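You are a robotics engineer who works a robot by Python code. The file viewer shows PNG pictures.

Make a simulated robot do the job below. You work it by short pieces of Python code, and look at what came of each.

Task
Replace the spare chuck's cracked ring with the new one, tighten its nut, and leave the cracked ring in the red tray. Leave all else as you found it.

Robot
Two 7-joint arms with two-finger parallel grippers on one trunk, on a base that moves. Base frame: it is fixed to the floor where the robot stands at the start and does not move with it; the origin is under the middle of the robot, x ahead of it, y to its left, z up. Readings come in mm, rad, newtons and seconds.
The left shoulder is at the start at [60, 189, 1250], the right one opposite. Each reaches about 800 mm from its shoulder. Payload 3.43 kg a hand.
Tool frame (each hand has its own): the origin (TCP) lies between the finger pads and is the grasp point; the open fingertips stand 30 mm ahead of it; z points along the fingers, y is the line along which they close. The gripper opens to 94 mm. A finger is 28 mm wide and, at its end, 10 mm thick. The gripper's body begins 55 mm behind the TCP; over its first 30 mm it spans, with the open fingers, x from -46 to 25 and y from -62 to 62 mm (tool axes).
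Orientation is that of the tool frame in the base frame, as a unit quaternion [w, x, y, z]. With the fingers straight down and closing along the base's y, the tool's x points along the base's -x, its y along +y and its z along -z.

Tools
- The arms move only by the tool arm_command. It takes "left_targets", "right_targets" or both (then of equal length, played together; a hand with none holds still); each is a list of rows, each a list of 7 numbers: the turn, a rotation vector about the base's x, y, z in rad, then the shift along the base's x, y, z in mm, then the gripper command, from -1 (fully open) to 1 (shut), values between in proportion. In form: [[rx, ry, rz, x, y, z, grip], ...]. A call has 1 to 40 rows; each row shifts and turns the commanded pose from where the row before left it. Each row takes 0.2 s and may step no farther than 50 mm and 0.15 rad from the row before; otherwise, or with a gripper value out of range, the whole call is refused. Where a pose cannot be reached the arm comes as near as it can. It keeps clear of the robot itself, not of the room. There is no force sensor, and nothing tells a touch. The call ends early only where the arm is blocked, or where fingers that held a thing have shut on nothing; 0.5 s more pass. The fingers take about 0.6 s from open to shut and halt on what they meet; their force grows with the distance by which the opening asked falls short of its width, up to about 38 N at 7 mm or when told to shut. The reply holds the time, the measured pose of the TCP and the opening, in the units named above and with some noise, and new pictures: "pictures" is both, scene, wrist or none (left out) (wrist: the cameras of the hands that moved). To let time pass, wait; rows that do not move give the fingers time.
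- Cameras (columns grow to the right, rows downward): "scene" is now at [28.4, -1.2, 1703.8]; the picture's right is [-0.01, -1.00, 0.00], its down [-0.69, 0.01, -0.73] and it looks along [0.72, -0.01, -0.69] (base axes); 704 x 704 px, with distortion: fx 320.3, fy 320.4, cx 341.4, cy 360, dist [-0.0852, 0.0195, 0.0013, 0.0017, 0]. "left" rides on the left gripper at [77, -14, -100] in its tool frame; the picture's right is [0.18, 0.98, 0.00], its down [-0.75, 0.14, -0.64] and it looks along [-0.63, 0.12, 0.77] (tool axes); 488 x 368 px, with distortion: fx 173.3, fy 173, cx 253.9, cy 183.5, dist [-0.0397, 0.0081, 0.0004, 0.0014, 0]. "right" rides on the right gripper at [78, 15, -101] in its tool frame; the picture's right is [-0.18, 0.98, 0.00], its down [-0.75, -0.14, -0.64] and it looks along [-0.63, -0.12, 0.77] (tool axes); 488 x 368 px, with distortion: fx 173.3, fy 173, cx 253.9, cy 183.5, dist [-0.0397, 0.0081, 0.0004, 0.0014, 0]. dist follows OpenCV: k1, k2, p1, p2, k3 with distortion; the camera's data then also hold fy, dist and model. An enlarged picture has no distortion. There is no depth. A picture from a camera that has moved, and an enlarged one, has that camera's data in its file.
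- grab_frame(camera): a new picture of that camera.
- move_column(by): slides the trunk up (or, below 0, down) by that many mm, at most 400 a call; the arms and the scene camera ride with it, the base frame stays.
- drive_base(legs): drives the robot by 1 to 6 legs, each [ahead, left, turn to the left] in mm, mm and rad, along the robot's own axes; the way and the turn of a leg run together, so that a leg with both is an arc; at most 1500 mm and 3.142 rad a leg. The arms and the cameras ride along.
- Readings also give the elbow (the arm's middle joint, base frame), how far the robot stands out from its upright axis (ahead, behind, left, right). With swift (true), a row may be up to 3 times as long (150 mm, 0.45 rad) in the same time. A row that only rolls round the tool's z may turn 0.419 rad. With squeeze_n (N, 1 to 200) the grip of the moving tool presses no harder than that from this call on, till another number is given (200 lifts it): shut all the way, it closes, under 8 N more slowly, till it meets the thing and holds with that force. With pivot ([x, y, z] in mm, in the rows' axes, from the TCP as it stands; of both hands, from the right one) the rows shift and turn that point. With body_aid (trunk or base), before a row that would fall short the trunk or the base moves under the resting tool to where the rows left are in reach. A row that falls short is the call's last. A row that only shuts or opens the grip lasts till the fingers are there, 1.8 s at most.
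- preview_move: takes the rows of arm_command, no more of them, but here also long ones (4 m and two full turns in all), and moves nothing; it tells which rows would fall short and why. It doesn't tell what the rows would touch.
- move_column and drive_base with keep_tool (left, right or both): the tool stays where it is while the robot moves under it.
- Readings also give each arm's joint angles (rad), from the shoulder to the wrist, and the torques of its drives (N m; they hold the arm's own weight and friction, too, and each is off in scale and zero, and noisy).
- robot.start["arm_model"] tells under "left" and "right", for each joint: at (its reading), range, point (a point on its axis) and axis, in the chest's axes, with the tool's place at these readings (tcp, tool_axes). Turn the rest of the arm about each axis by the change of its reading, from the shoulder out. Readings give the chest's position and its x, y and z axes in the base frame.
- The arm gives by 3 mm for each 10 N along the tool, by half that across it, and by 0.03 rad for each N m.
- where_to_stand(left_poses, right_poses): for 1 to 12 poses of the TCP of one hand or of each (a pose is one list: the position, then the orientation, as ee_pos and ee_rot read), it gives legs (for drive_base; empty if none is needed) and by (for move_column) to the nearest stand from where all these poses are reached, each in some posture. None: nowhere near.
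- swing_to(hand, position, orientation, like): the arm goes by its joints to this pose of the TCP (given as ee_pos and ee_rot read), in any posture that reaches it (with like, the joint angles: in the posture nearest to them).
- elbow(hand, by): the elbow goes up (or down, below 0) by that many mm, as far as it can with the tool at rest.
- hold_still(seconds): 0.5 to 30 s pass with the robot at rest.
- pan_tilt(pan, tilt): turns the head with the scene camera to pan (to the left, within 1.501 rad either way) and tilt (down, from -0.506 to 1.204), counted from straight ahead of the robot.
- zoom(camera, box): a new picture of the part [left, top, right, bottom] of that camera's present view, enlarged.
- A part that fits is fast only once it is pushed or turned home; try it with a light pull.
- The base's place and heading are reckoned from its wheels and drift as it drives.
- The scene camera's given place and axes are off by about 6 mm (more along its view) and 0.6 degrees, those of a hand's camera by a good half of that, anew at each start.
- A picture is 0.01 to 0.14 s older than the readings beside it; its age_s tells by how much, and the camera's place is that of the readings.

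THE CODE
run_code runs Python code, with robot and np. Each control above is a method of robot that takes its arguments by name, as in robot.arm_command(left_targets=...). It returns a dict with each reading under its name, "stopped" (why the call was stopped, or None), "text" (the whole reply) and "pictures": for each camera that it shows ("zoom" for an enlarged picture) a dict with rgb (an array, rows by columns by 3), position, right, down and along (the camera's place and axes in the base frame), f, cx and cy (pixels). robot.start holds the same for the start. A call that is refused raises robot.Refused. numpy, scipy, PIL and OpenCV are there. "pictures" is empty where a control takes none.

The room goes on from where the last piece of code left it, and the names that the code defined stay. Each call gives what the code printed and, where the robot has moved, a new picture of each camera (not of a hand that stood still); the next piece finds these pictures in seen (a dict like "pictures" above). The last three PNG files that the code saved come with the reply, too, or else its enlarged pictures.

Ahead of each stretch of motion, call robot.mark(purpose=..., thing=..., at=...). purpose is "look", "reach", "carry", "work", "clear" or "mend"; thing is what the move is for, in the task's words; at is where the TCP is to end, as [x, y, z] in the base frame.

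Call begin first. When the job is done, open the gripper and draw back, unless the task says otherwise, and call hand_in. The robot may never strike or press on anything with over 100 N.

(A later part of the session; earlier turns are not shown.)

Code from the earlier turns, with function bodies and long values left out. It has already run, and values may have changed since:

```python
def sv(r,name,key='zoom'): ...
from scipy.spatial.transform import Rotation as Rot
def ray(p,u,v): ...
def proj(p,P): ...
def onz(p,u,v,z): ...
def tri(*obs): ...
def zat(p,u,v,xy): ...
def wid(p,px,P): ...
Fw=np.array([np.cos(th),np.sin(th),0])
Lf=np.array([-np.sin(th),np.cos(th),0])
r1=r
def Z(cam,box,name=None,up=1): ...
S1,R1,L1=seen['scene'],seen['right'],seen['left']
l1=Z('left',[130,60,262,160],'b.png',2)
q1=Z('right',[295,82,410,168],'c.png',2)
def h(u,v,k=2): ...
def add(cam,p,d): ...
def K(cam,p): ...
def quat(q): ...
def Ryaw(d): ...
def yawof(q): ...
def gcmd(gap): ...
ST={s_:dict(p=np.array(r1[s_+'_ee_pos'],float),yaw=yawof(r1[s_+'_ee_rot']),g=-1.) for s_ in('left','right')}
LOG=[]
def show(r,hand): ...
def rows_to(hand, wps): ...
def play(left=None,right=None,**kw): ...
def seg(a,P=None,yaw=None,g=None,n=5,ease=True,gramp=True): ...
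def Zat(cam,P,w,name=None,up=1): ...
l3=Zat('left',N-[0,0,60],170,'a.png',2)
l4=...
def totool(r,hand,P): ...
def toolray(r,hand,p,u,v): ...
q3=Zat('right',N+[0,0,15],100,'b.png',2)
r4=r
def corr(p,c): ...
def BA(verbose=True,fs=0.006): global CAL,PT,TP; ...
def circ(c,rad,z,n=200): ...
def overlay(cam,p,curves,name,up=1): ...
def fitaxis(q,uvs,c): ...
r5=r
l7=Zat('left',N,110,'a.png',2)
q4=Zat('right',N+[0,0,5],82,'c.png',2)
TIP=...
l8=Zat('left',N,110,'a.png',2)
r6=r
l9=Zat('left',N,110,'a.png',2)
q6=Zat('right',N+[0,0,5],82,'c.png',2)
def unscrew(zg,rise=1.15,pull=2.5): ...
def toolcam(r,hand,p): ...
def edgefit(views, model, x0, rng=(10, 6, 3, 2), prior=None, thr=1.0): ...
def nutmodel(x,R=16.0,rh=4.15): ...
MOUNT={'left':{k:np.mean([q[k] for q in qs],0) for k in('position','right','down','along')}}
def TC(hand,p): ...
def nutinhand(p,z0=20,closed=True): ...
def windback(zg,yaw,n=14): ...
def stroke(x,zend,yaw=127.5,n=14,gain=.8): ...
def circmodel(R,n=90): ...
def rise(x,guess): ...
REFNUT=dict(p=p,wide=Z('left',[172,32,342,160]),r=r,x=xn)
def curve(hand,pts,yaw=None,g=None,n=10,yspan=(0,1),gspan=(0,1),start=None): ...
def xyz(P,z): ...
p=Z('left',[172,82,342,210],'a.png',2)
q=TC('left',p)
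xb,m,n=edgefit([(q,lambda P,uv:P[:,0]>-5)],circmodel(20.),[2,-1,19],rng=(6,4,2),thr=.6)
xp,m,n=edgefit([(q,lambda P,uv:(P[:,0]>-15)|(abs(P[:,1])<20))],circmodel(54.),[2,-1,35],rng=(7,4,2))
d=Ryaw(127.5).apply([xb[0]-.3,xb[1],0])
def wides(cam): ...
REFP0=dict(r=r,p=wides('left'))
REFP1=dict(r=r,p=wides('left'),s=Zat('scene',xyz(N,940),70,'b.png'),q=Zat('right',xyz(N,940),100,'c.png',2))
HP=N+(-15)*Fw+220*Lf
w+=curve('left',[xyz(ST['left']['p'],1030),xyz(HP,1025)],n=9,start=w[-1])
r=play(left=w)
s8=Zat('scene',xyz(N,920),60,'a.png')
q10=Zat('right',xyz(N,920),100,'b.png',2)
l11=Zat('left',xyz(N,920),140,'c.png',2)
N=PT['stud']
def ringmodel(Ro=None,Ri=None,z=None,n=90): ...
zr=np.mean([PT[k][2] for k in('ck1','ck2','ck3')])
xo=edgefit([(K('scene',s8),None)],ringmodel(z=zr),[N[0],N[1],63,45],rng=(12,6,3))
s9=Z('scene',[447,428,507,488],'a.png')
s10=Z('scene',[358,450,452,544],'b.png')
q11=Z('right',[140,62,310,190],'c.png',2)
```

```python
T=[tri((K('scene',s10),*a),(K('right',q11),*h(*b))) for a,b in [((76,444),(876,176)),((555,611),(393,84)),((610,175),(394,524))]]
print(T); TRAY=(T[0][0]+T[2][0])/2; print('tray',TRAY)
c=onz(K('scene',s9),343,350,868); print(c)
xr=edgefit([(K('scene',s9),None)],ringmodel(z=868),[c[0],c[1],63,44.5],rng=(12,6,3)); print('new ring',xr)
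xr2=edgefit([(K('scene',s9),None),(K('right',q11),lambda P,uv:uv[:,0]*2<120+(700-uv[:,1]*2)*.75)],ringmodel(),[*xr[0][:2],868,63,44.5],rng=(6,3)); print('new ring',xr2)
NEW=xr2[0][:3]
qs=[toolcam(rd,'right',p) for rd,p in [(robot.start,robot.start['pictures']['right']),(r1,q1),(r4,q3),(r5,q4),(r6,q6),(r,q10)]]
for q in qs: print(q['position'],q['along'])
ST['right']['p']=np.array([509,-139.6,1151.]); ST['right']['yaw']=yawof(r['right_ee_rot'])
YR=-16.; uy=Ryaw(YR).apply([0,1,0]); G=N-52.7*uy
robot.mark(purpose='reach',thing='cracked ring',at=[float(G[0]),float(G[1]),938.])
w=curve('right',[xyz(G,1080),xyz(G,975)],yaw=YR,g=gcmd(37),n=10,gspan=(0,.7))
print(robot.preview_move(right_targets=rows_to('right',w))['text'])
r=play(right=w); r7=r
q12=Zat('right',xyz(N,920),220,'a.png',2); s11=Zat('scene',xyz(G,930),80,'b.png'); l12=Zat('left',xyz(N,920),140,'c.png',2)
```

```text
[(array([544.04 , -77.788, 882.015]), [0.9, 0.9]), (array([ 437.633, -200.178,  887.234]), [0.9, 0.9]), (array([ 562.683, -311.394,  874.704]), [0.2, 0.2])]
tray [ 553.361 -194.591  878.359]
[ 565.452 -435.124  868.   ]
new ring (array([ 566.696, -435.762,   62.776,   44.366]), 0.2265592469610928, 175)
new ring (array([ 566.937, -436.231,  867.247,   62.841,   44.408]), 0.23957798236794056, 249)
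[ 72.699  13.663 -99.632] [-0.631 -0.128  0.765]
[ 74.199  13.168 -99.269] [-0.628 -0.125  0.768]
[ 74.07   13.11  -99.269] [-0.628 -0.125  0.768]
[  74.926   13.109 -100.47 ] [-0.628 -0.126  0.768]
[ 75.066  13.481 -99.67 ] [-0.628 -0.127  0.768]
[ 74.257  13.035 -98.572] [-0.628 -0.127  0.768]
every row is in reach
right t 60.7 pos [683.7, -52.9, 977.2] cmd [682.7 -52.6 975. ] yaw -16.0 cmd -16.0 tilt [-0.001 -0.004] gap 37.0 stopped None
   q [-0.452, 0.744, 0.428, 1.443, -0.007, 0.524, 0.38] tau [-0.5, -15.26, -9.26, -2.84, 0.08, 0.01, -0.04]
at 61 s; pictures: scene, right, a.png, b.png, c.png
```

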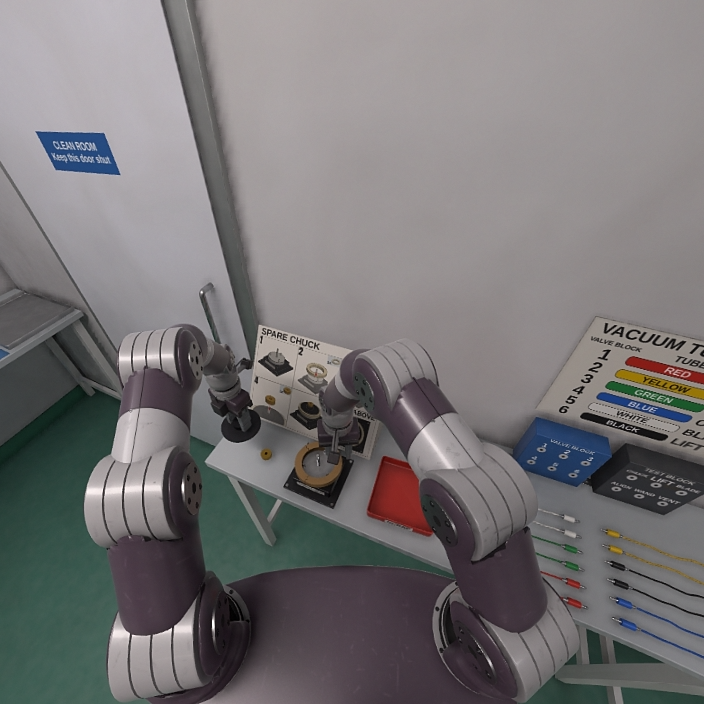

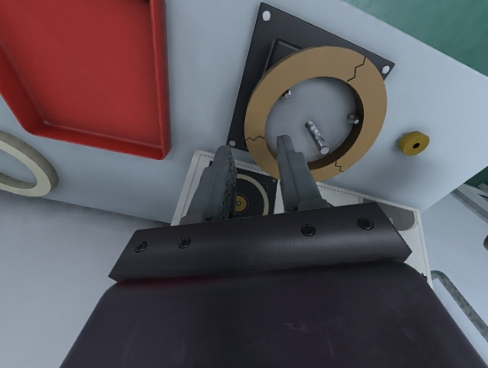

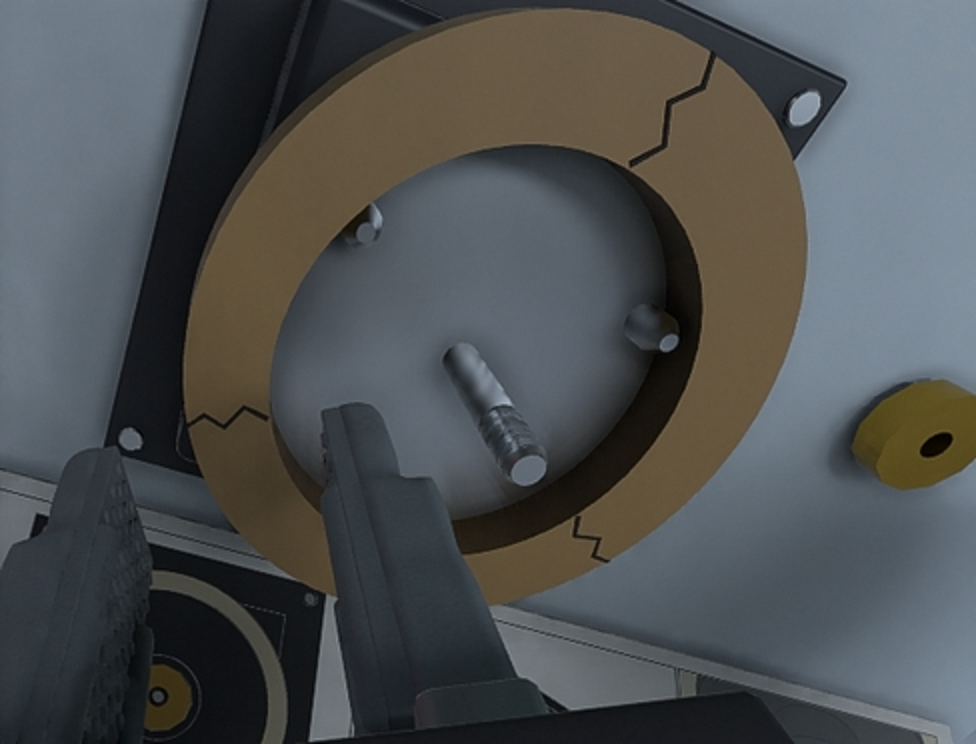

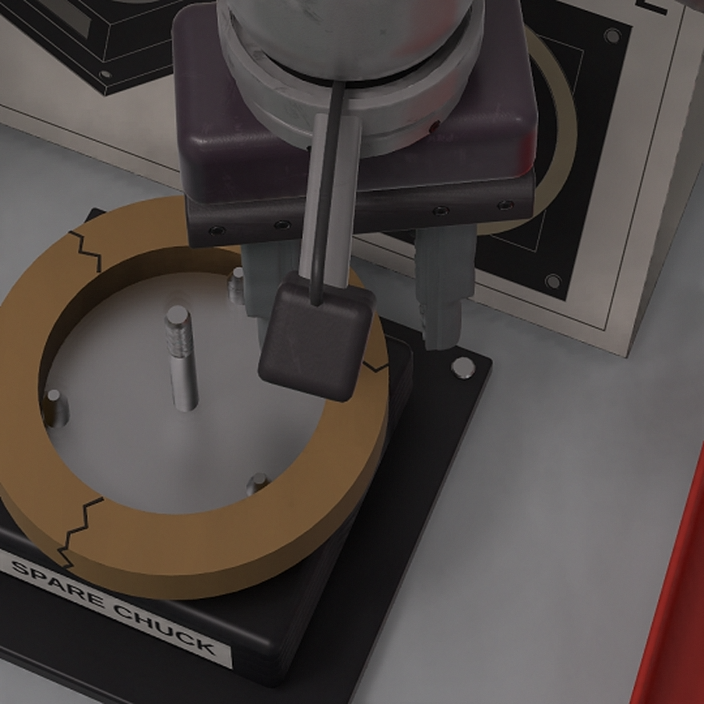

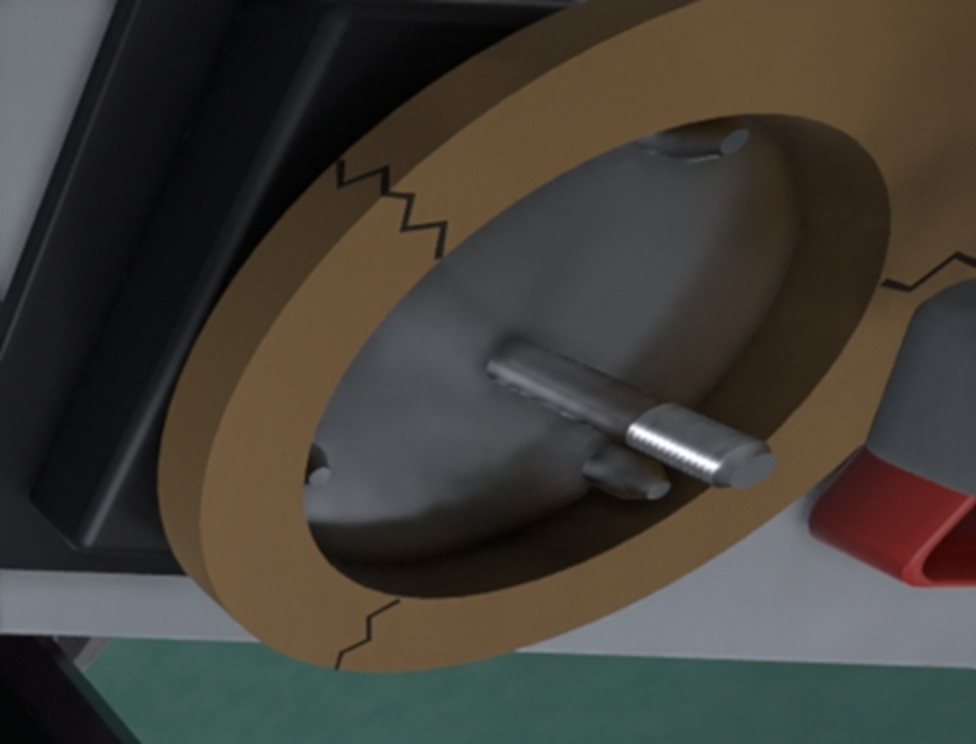

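```python
add('right',q12,dict(stud=h(528.5,470),pinL=h(668.5,342),pinR=h(365.5,233),FL=h(804.5,108),BR=h(130.5,439),cc=h(157,696),dot3=h(310,600),ck1=h(631,164),ck2=h(578,517),ck3=h(268,418)))
TIP+=[('right',q12,r7,'right',1,1,*h(322,410)),('right',q12,r7,'right',1,-1,*h(118,448)),('scene',s11,r7,'right',1,-1,428,350)]
s=BA(); N=PT['stud']
def mount(hand,prs):
    qs=[toolcam(rd,hand,p) for rd,p in prs]; MOUNT[hand]={k:np.mean([q[k] for q in qs],0) for k in('position','right','down','along')}; print(MOUNT[hand]['position'])
mount('right',[(robot.start,robot.start['pictures']['right']),(r1,q1),(r5,q4),(r6,q6),(r7,q12),(r7,q12)])
mount('left',[(r1,l1),(LOG[0],l3),(r4,l4),(r5,l7),(LOG[3],l8),(r6,l9),(REFNUT['r'],REFNUT['p']),(REFP0['r'],REFP0['p'][0]),(REFP1['r'],REFP1['p'][0])])
for p,uv in [(q12,(322,410)),(q12,(118,448)),(q11,(331,521)),(q11,(398,662)),(q1,(154,425)),(q1,(147,672))]: print(onz(TC('right',p),*h(*uv),30))
def ringinhand(p,z0,tilt=False):
    x0=[0,52.7,z0]+([0,0] if tilt else [])
    return edgefit([(TC('right',p),lambda P,uv:(P[:,0]>12)|(P[:,1]>50))],ringmodel(63,44.5),x0,rng=(12,6,3,2))
x,m,n=ringinhand(q12,57); print('ring in hand',x,m,n, totool(r7,'right',xyz(N,920)))
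d=Ryaw(YR).apply([x[0],x[1]-52.7,x[2]-18.5]); print(d)
if m<.5 and np.hypot(*d[:2])<5:
    r=play(right=seg('right',ST['right']['p']+d,n=4))
    q13=Z('right',[215,35,435,201],'a.png',2); print(ringinhand(q13,18.5)); l12=Zat('left',xyz(N,920),140,'c.png',2)
```

```text
cost 59.808569119861694 max px 0.8947610217412603 tip mm 0.9036985556682582
scene [-6.937  1.692  5.046 -0.059  5.368  3.021  2.815] +- [2.402 2.144 2.102 1.628 1.964 3.556 4.429]
left [-3.905 -3.091  2.735 -1.19  -1.599 -8.444  0.991] +- [1.682 1.643 1.684 0.44  0.63  0.943 2.669]
right [-0.827 -6.811 -0.252 -0.121 -0.197  5.115  3.175] +- [1.689 1.857 1.78  0.577 0.679 1.095 3.727]
chuck [697.413  -1.862 956.212 858.675  67.047  -0.773  13.607   0.762  -0.161] +- [0.214 0.175 0.746 0.868 0.156 0.002 0.188 0.174 0.661]
[ 73.661  13.254 -97.674]
[  82.752  -17.092 -105.555]
[12.894 19.05  30.   ]
[ 12.408 -19.659  30.   ]
[ 12.754 -48.611  30.   ]
[-14.141 -48.217  30.   ]
[12.918 47.355 30.   ]
[-14.592  47.45   30.   ]
ring in hand [-0.291 53.346 55.873] 0.0525779299899541 128 [ 0.904 53.067 56.99 ]
[  0.458   0.541 -37.373]
right t 61.9 pos [683.0, -52.7, 939.9] cmd [683.2 -52.1 937.6] yaw -16.0 cmd -16.0 tilt [-0.003 -0.004] gap 37.0 stopped None
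   q [-0.452, 0.838, 0.445, 1.388, -0.009, 0.471, 0.382] tau [-0.49, -16.01, -9.09, -2.62, 0.01, -0.05, 0.01]
(array([-0.59 , 53.958, 19.707]), 0.23938533079367497, 123)
at 62 s; pictures: scene, right, a.png, c.png
```

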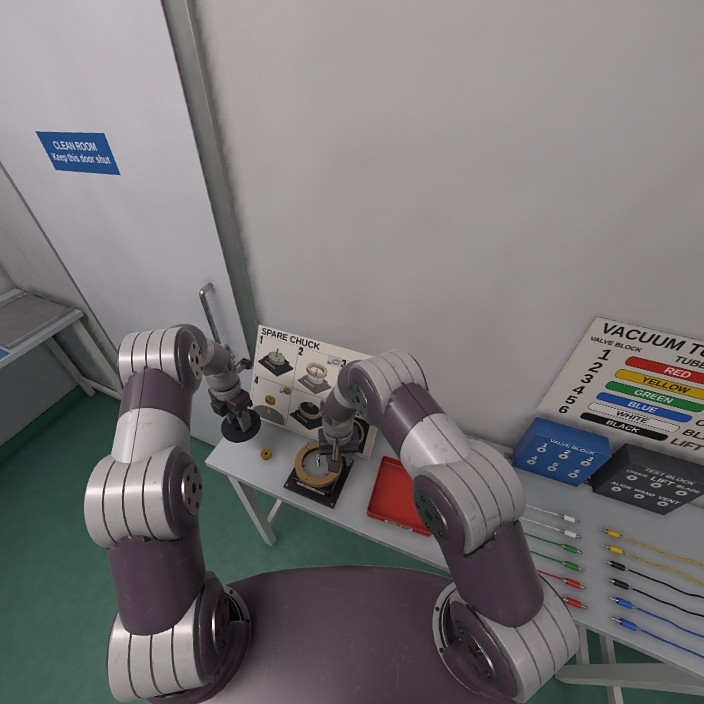

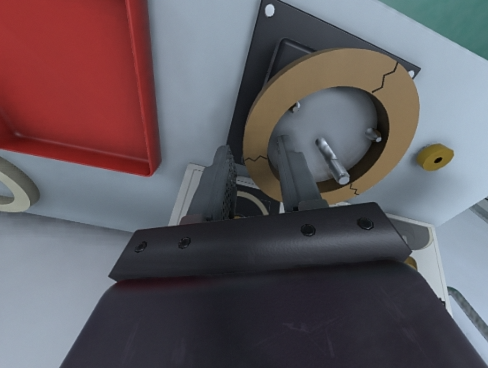

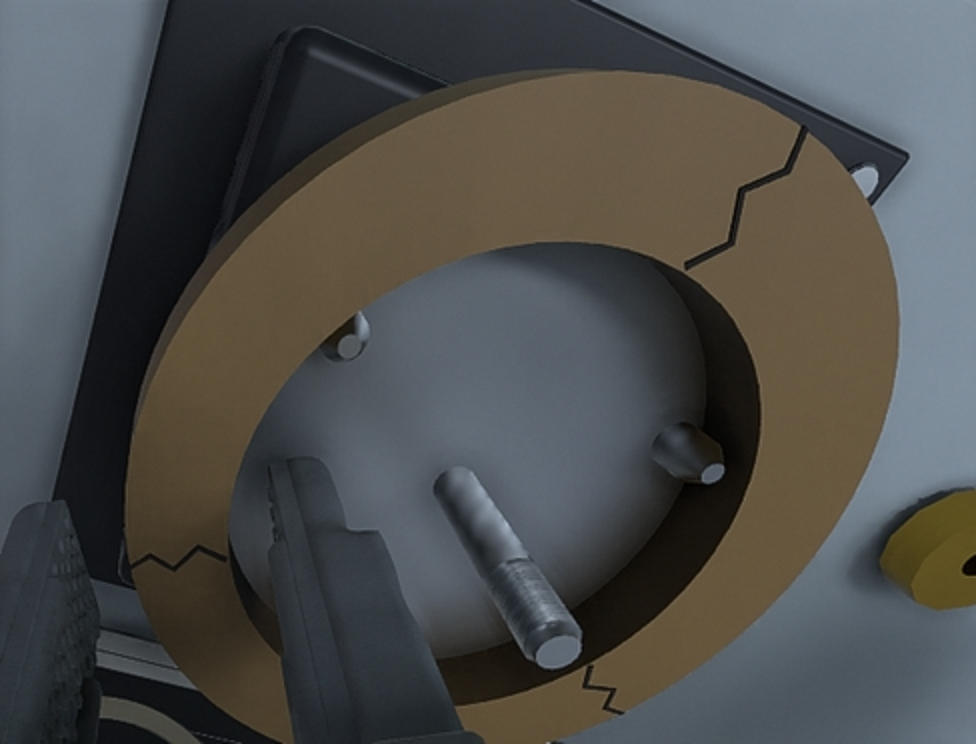

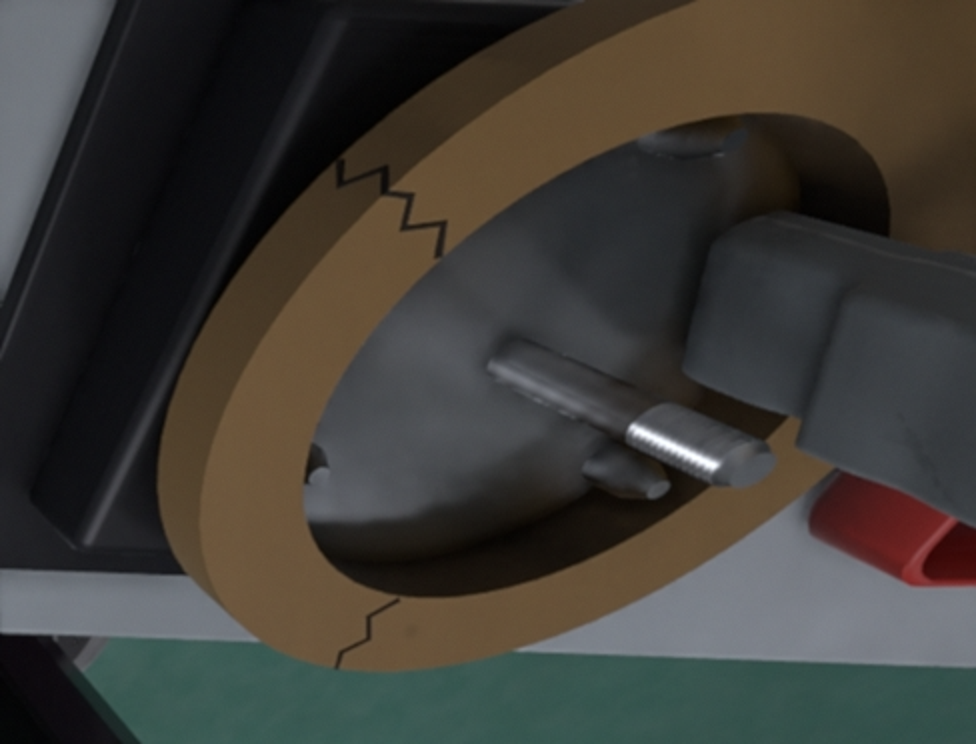

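```python
GT=TRAY-(52.7-7)*uy
robot.mark(purpose='carry',thing='cracked ring to the red tray',at=[float(GT[0]),float(GT[1]),890.])
w=seg('right',ST['right']['p']+Ryaw(YR).apply([0,1.0,1.5]),None,gcmd(30),n=1); w+=seg(w[-1],g=1.,n=1)
r=play(right=w); RING0=dict(r=r,p=Z('right',[215,35,435,201]),cmd=ST['right']['p'].copy()); print(ringinhand(RING0['p'],18.5,True))
r=play(right=seg('right',ST['right']['p']+[0,0,72],n=6))
q13=Z('right',[215,35,435,201],'a.png',2); print(ringinhand(q13,18.5,True)); l12=Zat('left',xyz(N,950),160,'c.png',2)
```

```text
right t 62.6 pos [683.3, -51.2, 939.5] cmd [683.4 -51.1 936.1] yaw -16.0 cmd -16.0 tilt [-0.003 -0.004] gap 19.3 stopped None
   q [-0.456, 0.841, 0.443, 1.382, -0.009, 0.473, 0.386] tau [-0.96, -15.31, -8.77, -2.35, 0.06, -0.21, 0.04]
(array([ 0.02 , 52.192, 18.309, -0.003,  0.002]), 0.015915523245255407, 120)
right t 64.5 pos [683.0, -52.9, 1008.2] cmd [ 683.4  -51.1 1008.1] yaw -16.0 cmd -16.0 tilt [-0.002 -0.002] gap 19.3 stopped None
   q [-0.456, 0.672, 0.41, 1.473, -0.002, 0.586, 0.379] tau [-0.23, -15.13, -9.93, -3.84, 0.1, -0.09, -0.04]
(array([-0.05 , 52.274, 18.432, -0.005,  0.001]), 0.021285445418580663, 119)
at 64 s; pictures: scene, right, a.png, c.png
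```

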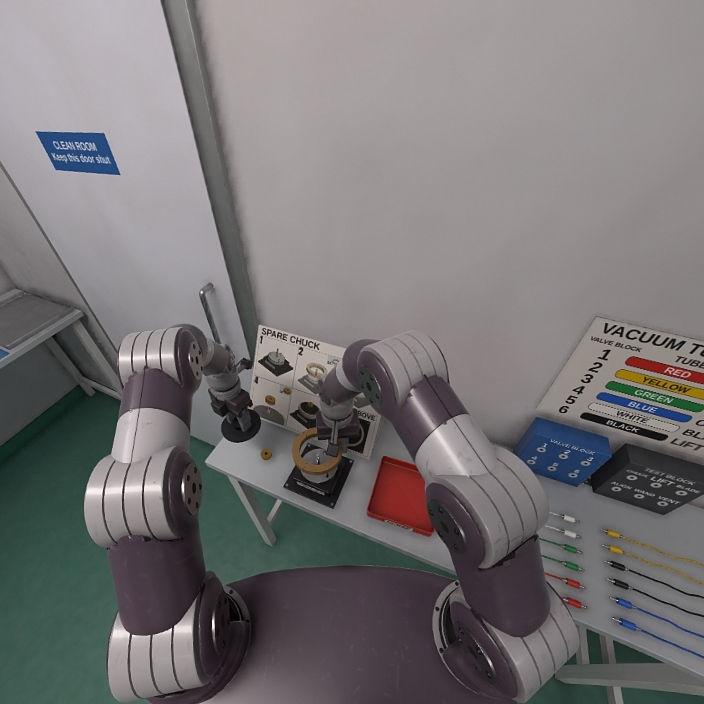

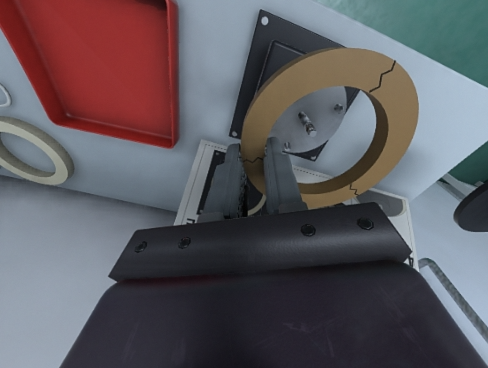

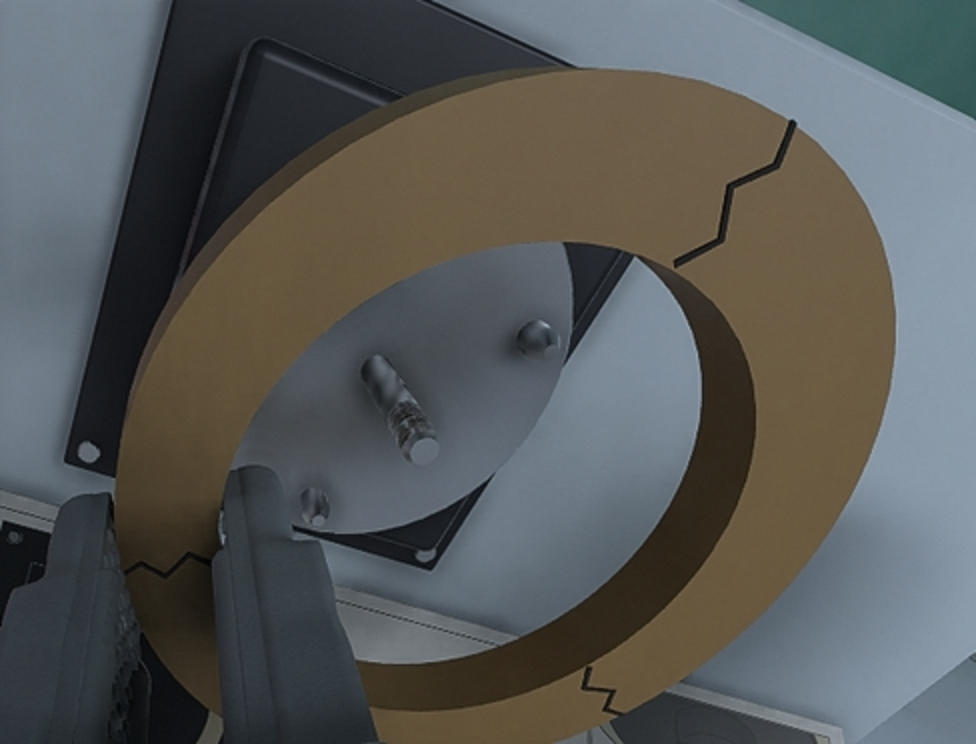

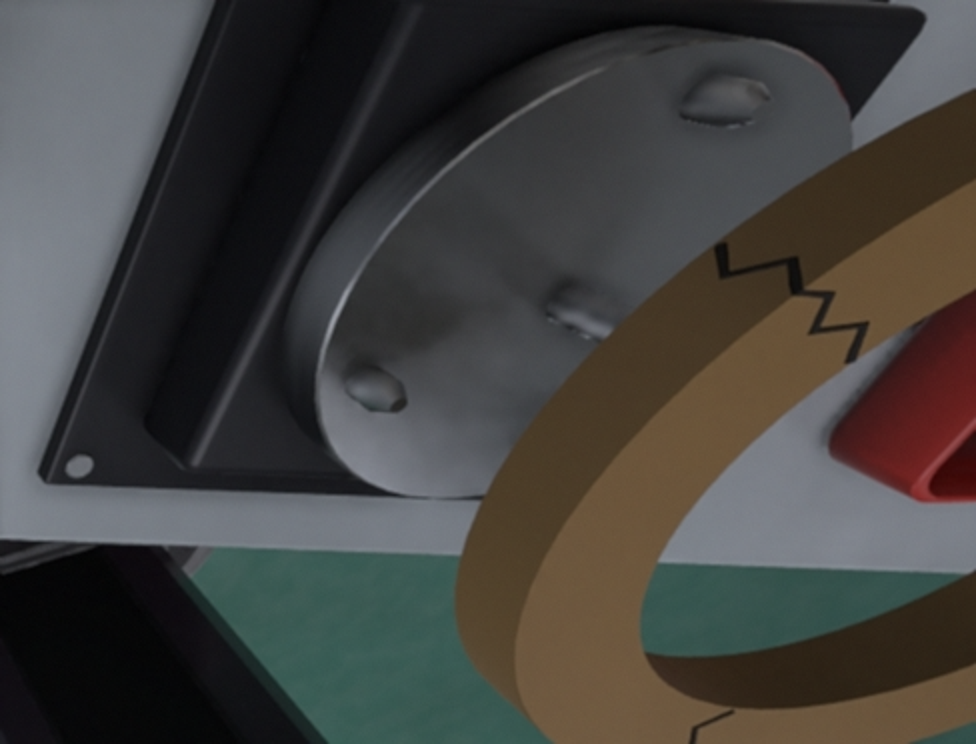

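```python
RING1=dict(r=r,p=q13)
q=K('right',q11); E=[onz(q,*h(*uv),877) for uv in [(390,300),(828,380),(630,129),(580,556)]]
TR=((E[0]+E[1])/2@Lf)*Lf+((E[2]+E[3])/2@Fw)*Fw; print(TR,(E[1]-E[0])@Lf,(E[3]-E[2])@Fw)
GT=(TR+TRAY)/2-(52.3-6)*uy
w=curve('right',[xyz(GT,1012),xyz(GT,889)],n=12)
print(robot.preview_move(right_targets=rows_to('right',w))['text'])
if np.linalg.norm((TR-TRAY)[:2])<8:
    r=play(right=w)
    q13=Z('right',[215,35,435,201]); print(ringinhand(q13,18.5,True)); Z('right',[170,10,460,228],'a.png',2); Zat('scene',xyz(TR,870),100,'b.png')
```

```text
[ 555.217 -193.323    0.   ] 168.12344940384034 166.0706575504545
every row is in reach
right t 67.8 pos [540.6, -238.0, 889.7] cmd [ 541.5 -238.5  889. ] yaw -15.9 cmd -16.0 tilt [0.    0.002] gap 19.3 stopped None
   q [0.105, 0.724, 0.695, 1.641, 0.016, 0.08, -0.197] tau [-0.71, -13.19, -7.54, -0.66, 0.11, 0.02, -0.02]
(array([-0.006, 52.23 , 18.311, -0.003,  0.002]), 0.005824697580086422, 123)
at 68 s; pictures: scene, right, a.png, b.png
```

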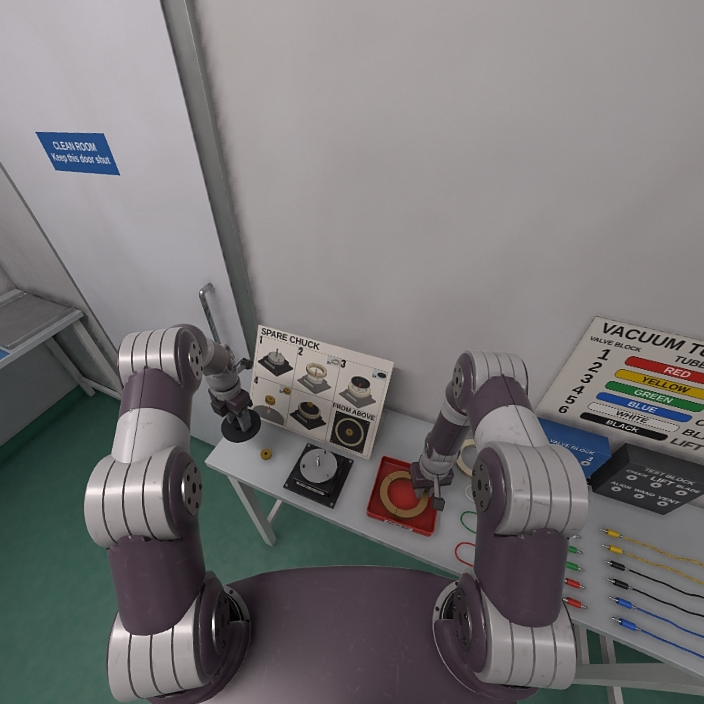

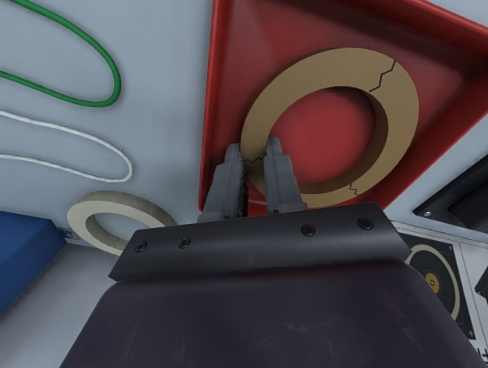

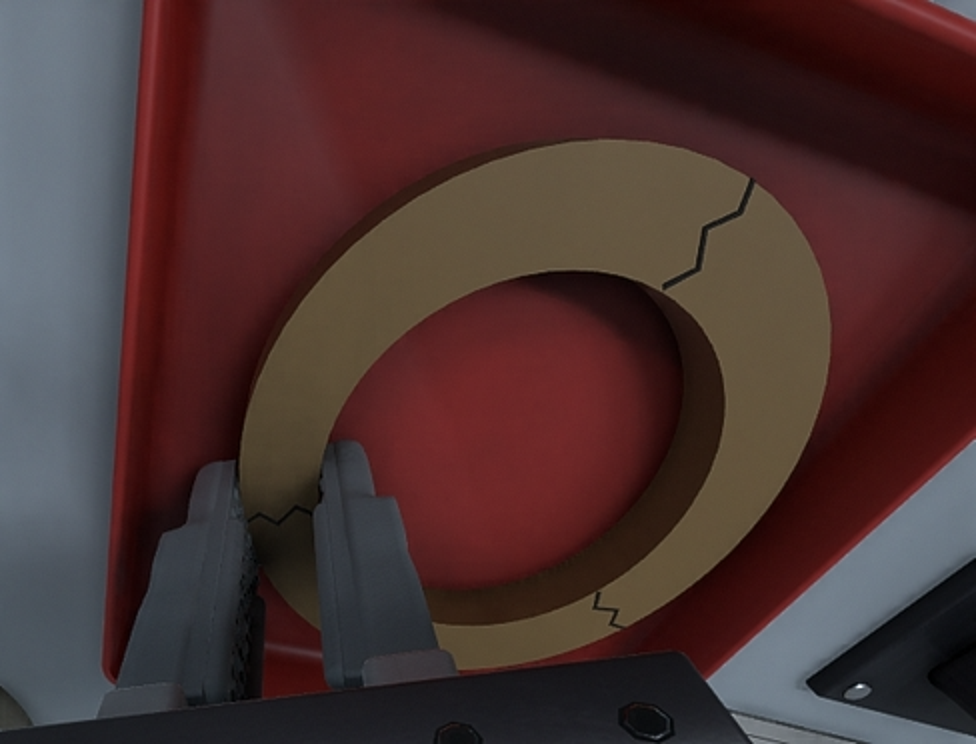

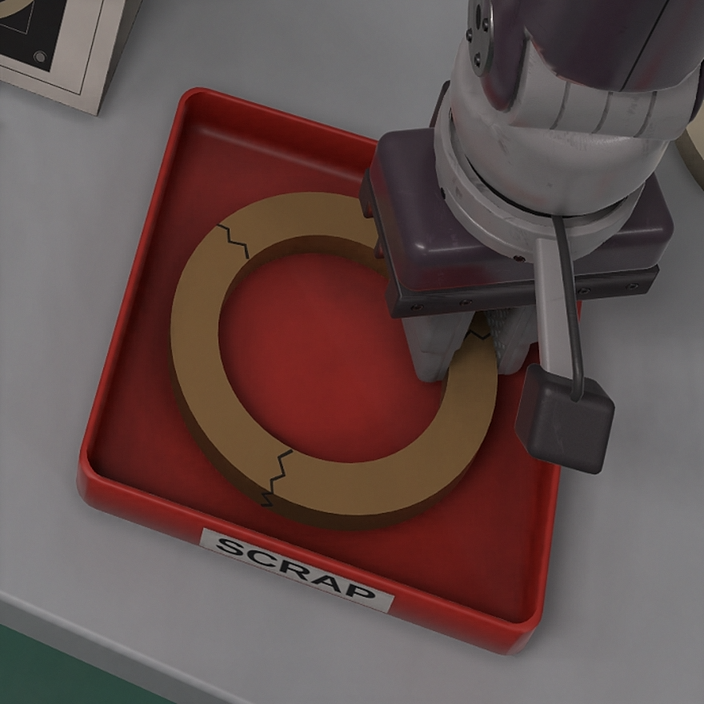

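```python
def fl(P): v=P-NEW; return np.array([v@Fw,v@Lf,P[2]]).round(0)
q=K('scene',s9)
print('back edge',[fl(onz(q,*uv,852)) for uv in [(60,24),(700,229)]])
print('bracket',[fl(onz(q,*uv,854)) for uv in [(667,282),(662,357)]])
print('tube',fl(onz(q,300,655,855)))
S2=K('scene',seen['scene'])
q=K('right',R1)
print('block',fl(onz(q,141,180,852)), 'card2',fl(onz(q,107,237,852)), fl(onz(S2,536,412,852)))
X,e=tri((K('right',R1),142,172),(K('scene',S1),513,451)); print('block top corner',fl(X),e)
X=onz(S2,536,412,852); o,d=ray(S2,596,317); P=o+d*((X-o)@Lf)/(d@Lf); print('card2 top',fl(P))
Z('right',[0,130,200,280],'a.png',2);Z('scene',[440,300,640,500],'b.png');
```

```text
back edge [array([ 83.,  82., 852.]), array([ 83., -87., 852.])]
bracket [array([ 61., -79., 854.]), array([ 37., -79., 854.])]
tube [-82.   0. 855.]
block [  65. -104.  852.] card2 [ 427. -309.  852.] [ 258. -172.  852.]
block top corner [  81. -117.  817.] [14.1, 14.1]
card2 top [ 274. -172. 1233.]
at 68 s; pictures: a.png, b.png
```

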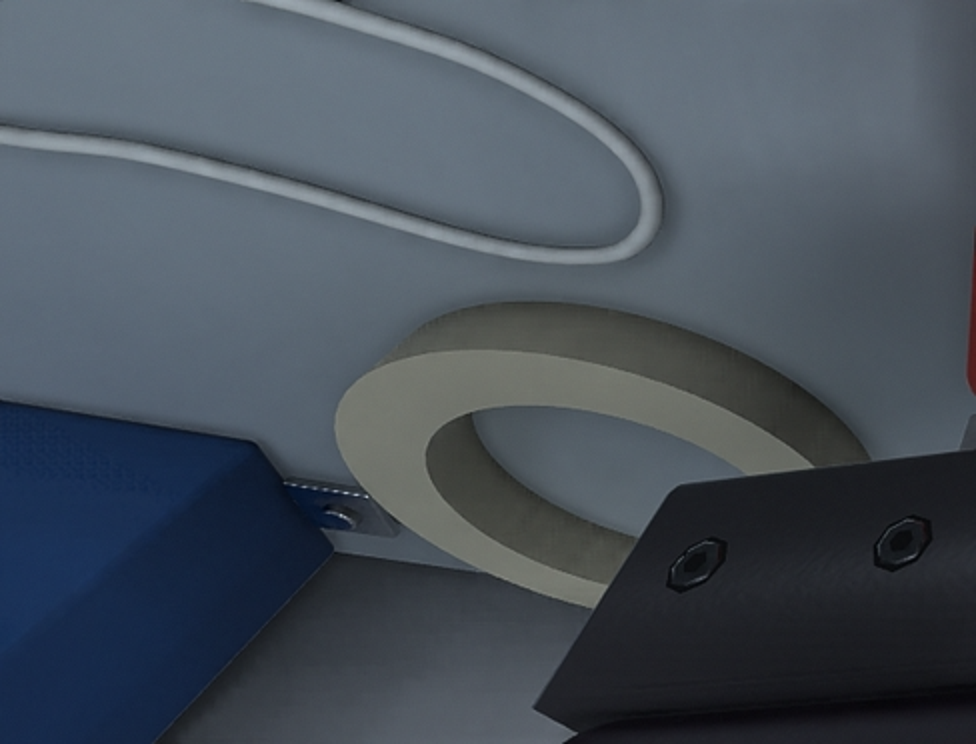

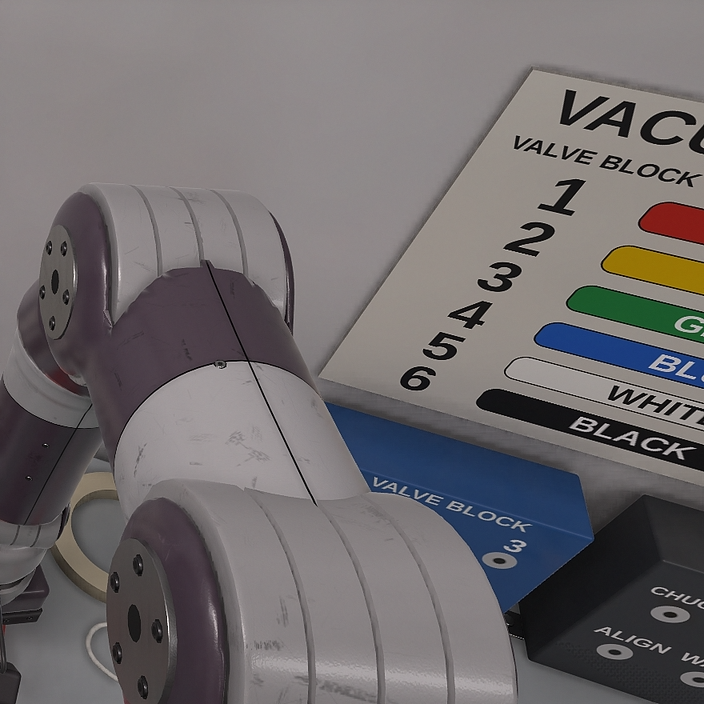

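```python
robot.mark(purpose='clear',thing='cracked ring',at=[float(GT[0]),float(GT[1]),889.])
r=play(right=seg('right',g=gcmd(30),n=1))
Y2=-4.; u2=Ryaw(Y2).apply([0,1,0]); G2=NEW+52.5*u2
robot.mark(purpose='reach',thing='new ring',at=[float(G2[0]),float(G2[1]),886.])
w=seg('right',xyz(GT,906),n=2,ease=False)
w+=curve('right',[xyz(GT,955),xyz(G2,955),xyz(G2,918)],yaw=Y2,g=gcmd(38),n=9,start=w[-1],yspan=(.1,.9),gspan=(.2,.6))
print(robot.preview_move(right_targets=rows_to('right',w))['text'])
r=play(right=w)
BOX2=[75,60,295,226]
q14=Z('right',BOX2,'a.png',2)
def ring2(p,z0,tilt=False):
    x0=[0,-52.5,z0]+([0,0] if tilt else [])
    return edgefit([(TC('right',p),lambda P,uv:(P[:,0]>15)|(P[:,1]<-75))],ringmodel(63,44.5),x0,rng=(12,6,3,2))
x,m,n=ring2(q14,51); print(x,m,n,totool(r,'right',NEW))
```

```text
right t 68.4 pos [540.7, -237.8, 889.9] cmd [ 541.5 -238.5  889. ] yaw -15.9 cmd -16.0 tilt [-0.002  0.002] gap 30.1 stopped None
   q [0.103, 0.724, 0.695, 1.641, 0.01, 0.082, -0.192] tau [-0.43, -13.21, -7.34, -1.15, 0.08, 0.07, -0.03]
every row is in reach
right t 71.2 pos [569.4, -384.7, 918.2] cmd [ 570.6 -383.9  918. ] yaw -3.8 cmd -4.0 tilt [-0.002  0.002] gap 37.5 stopped None
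   q [0.384, 0.88, 0.478, 1.346, 0.005, 0.44, -0.677] tau [-0.46, -16.11, -8.94, -2.66, 0.08, -0.02, 0.0]
[ -2.267 -51.966  51.678] 0.03239587967533903 107 [ -1.048 -51.68   50.851]
at 71 s; pictures: scene, right, a.png
```

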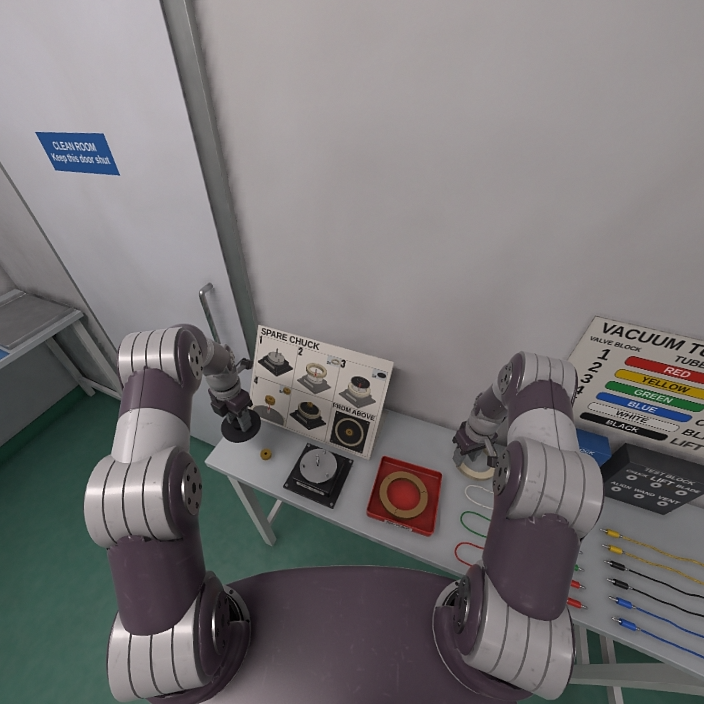

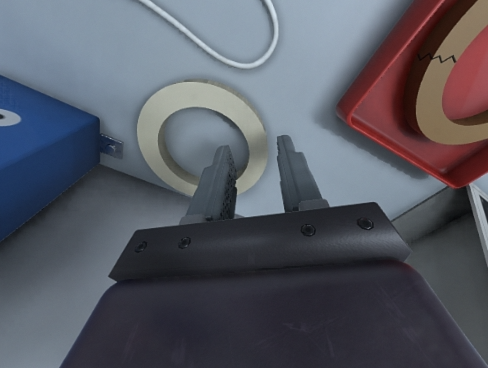

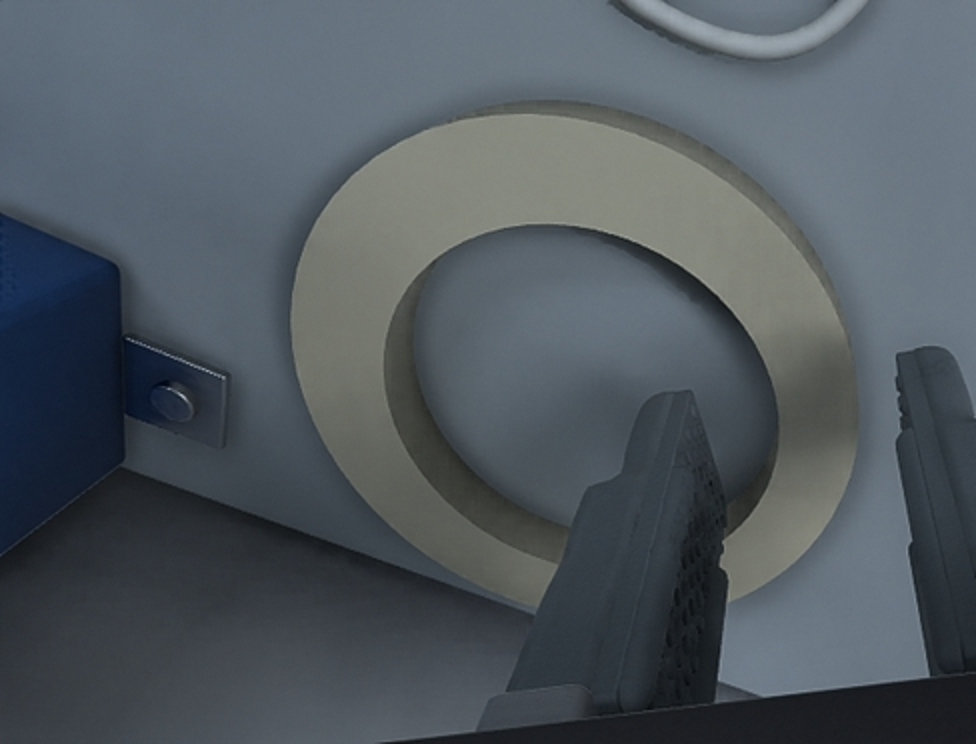

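```python
d=Ryaw(Y2).apply([x[0],x[1]+52.5,x[2]-18.0])
w=seg('right',ST['right']['p']+d,n=4); w+=seg(w[-1],n=1); w+=seg(w[-1],g=1.,n=1)
r=play(right=w)
q14=Z('right',BOX2,'a.png',2); print(ring2(q14,18.5,True))
```

```text
right t 72.7 pos [572.2, -384.4, 886.1] cmd [ 572.9 -383.5  884.3] yaw -3.8 cmd -4.0 tilt [-0.004  0.002] gap 19.2 stopped None
   q [0.379, 0.977, 0.476, 1.274, 0.005, 0.417, -0.672] tau [-0.51, -16.0, -8.9, -2.33, 0.09, 0.01, -0.06]
(array([  0.297, -53.229,  20.134,   0.006,  -0.002]), 0.013780055702510816, 114)
at 73 s; pictures: scene, right, a.png
```

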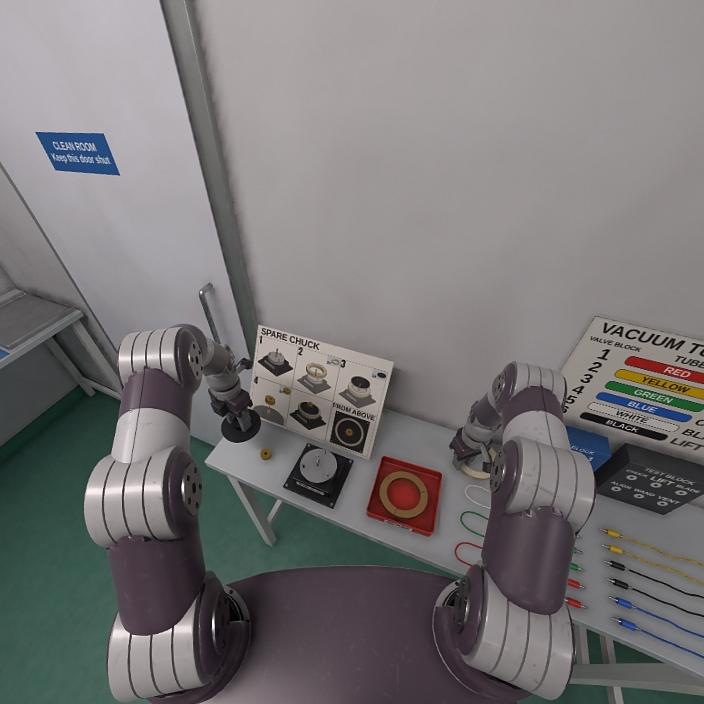

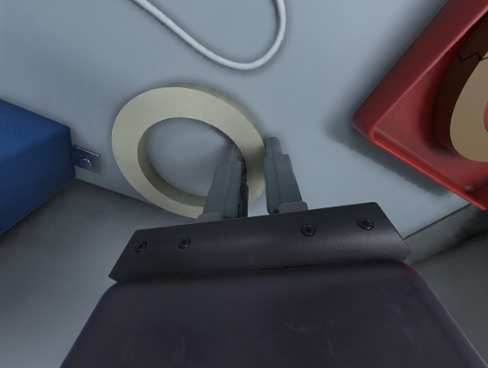

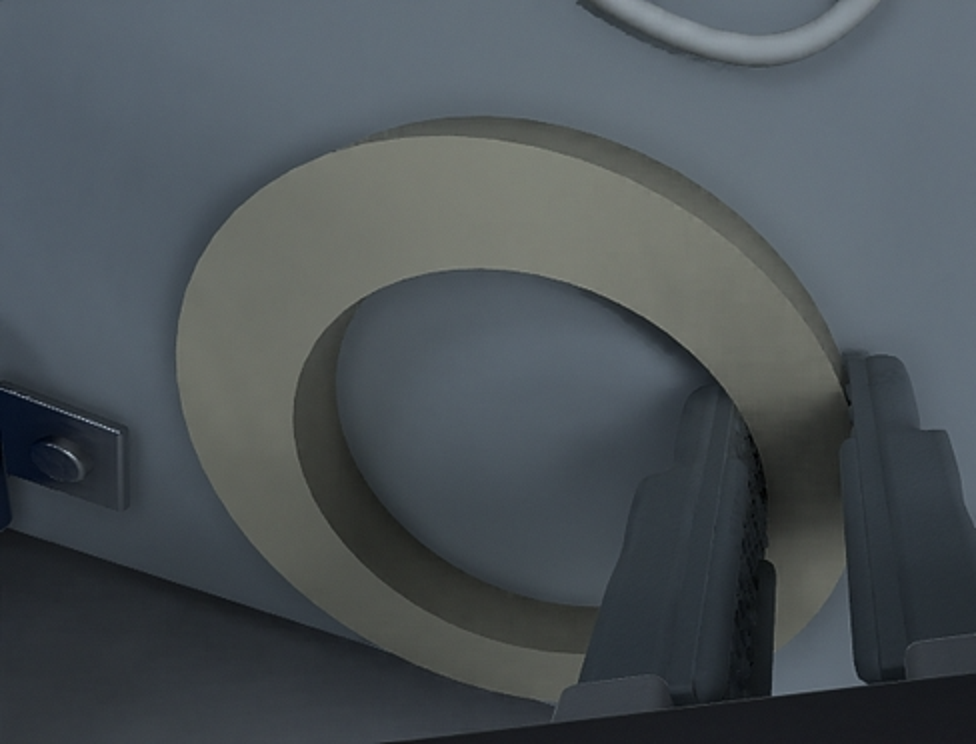

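```python
Y3=42.; u3=Ryaw(Y3).apply([0,1,0]); G3=N+53*u3
robot.mark(purpose='carry',thing='new ring onto the spare chuck',at=[float(G3[0]),float(G3[1]),940.])
P0=ST['right']['p']
w=curve('right',[xyz(P0,975),xyz(N-25*Fw-235*Lf,1015),xyz(G3,1012)],yaw=Y3,n=16,yspan=(.15,.95))
for a in w:
    c=a[0]-53*Ryaw(a[1]).apply([0,1,0])-N; print((round(c@Fw),round(c@Lf),round(a[0][2]-36)),end=' ')
print(robot.preview_move(right_targets=rows_to('right',w))['text'])
r=play(right=w); r8=r
q15=Z('right',BOX2,'a.png',2); print(ring2(q15,20,True))
print({n:(proj(K('right',q15),PT[n])[0]*2+.5).round() for n in ('stud','pinB','pinL','pinR','FR','BR','FL','BL')})
l13=Zat('left',xyz(N,950),160,'c.png',2)
```

```text
(210, -401, 861) (206, -399, 881) (198, -392, 905) (181, -377, 929) (155, -357, 947) (124, -334, 958) (92, -305, 964) (66, -269, 969) (46, -227, 972) (32, -184, 975) (21, -142, 976) (13, -102, 976) (8, -67, 976) (4, -37, 976) (1, -13, 976) (0, 0, 976) every row is in reach
right t 77.0 pos [661.5, 36.5, 1013.0] cmd [ 661.9   37.5 1012. ] yaw 42.1 cmd 42.0 tilt [ 0.001 -0.002] gap 19.6 stopped None
   q [-0.665, 0.641, 0.442, 1.466, -0.003, 0.592, -0.419] tau [-1.05, -15.7, -9.85, -3.44, -0.06, -0.04, -0.03]
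(array([  0.138, -53.208,  20.119,   0.004,  -0.001]), 0.012598826000044437, 112)
{'stud': array([586., 411.]), 'pinB': array([489., 375.]), 'pinL': array([726., 432.]), 'pinR': array([637., 191.]), 'FR': array([793., -43.]), 'BR': array([356., 103.]), 'FL': array([884., 398.]), 'BL': array([560., 472.])}
at 77 s; pictures: scene, right, a.png, c.png
```

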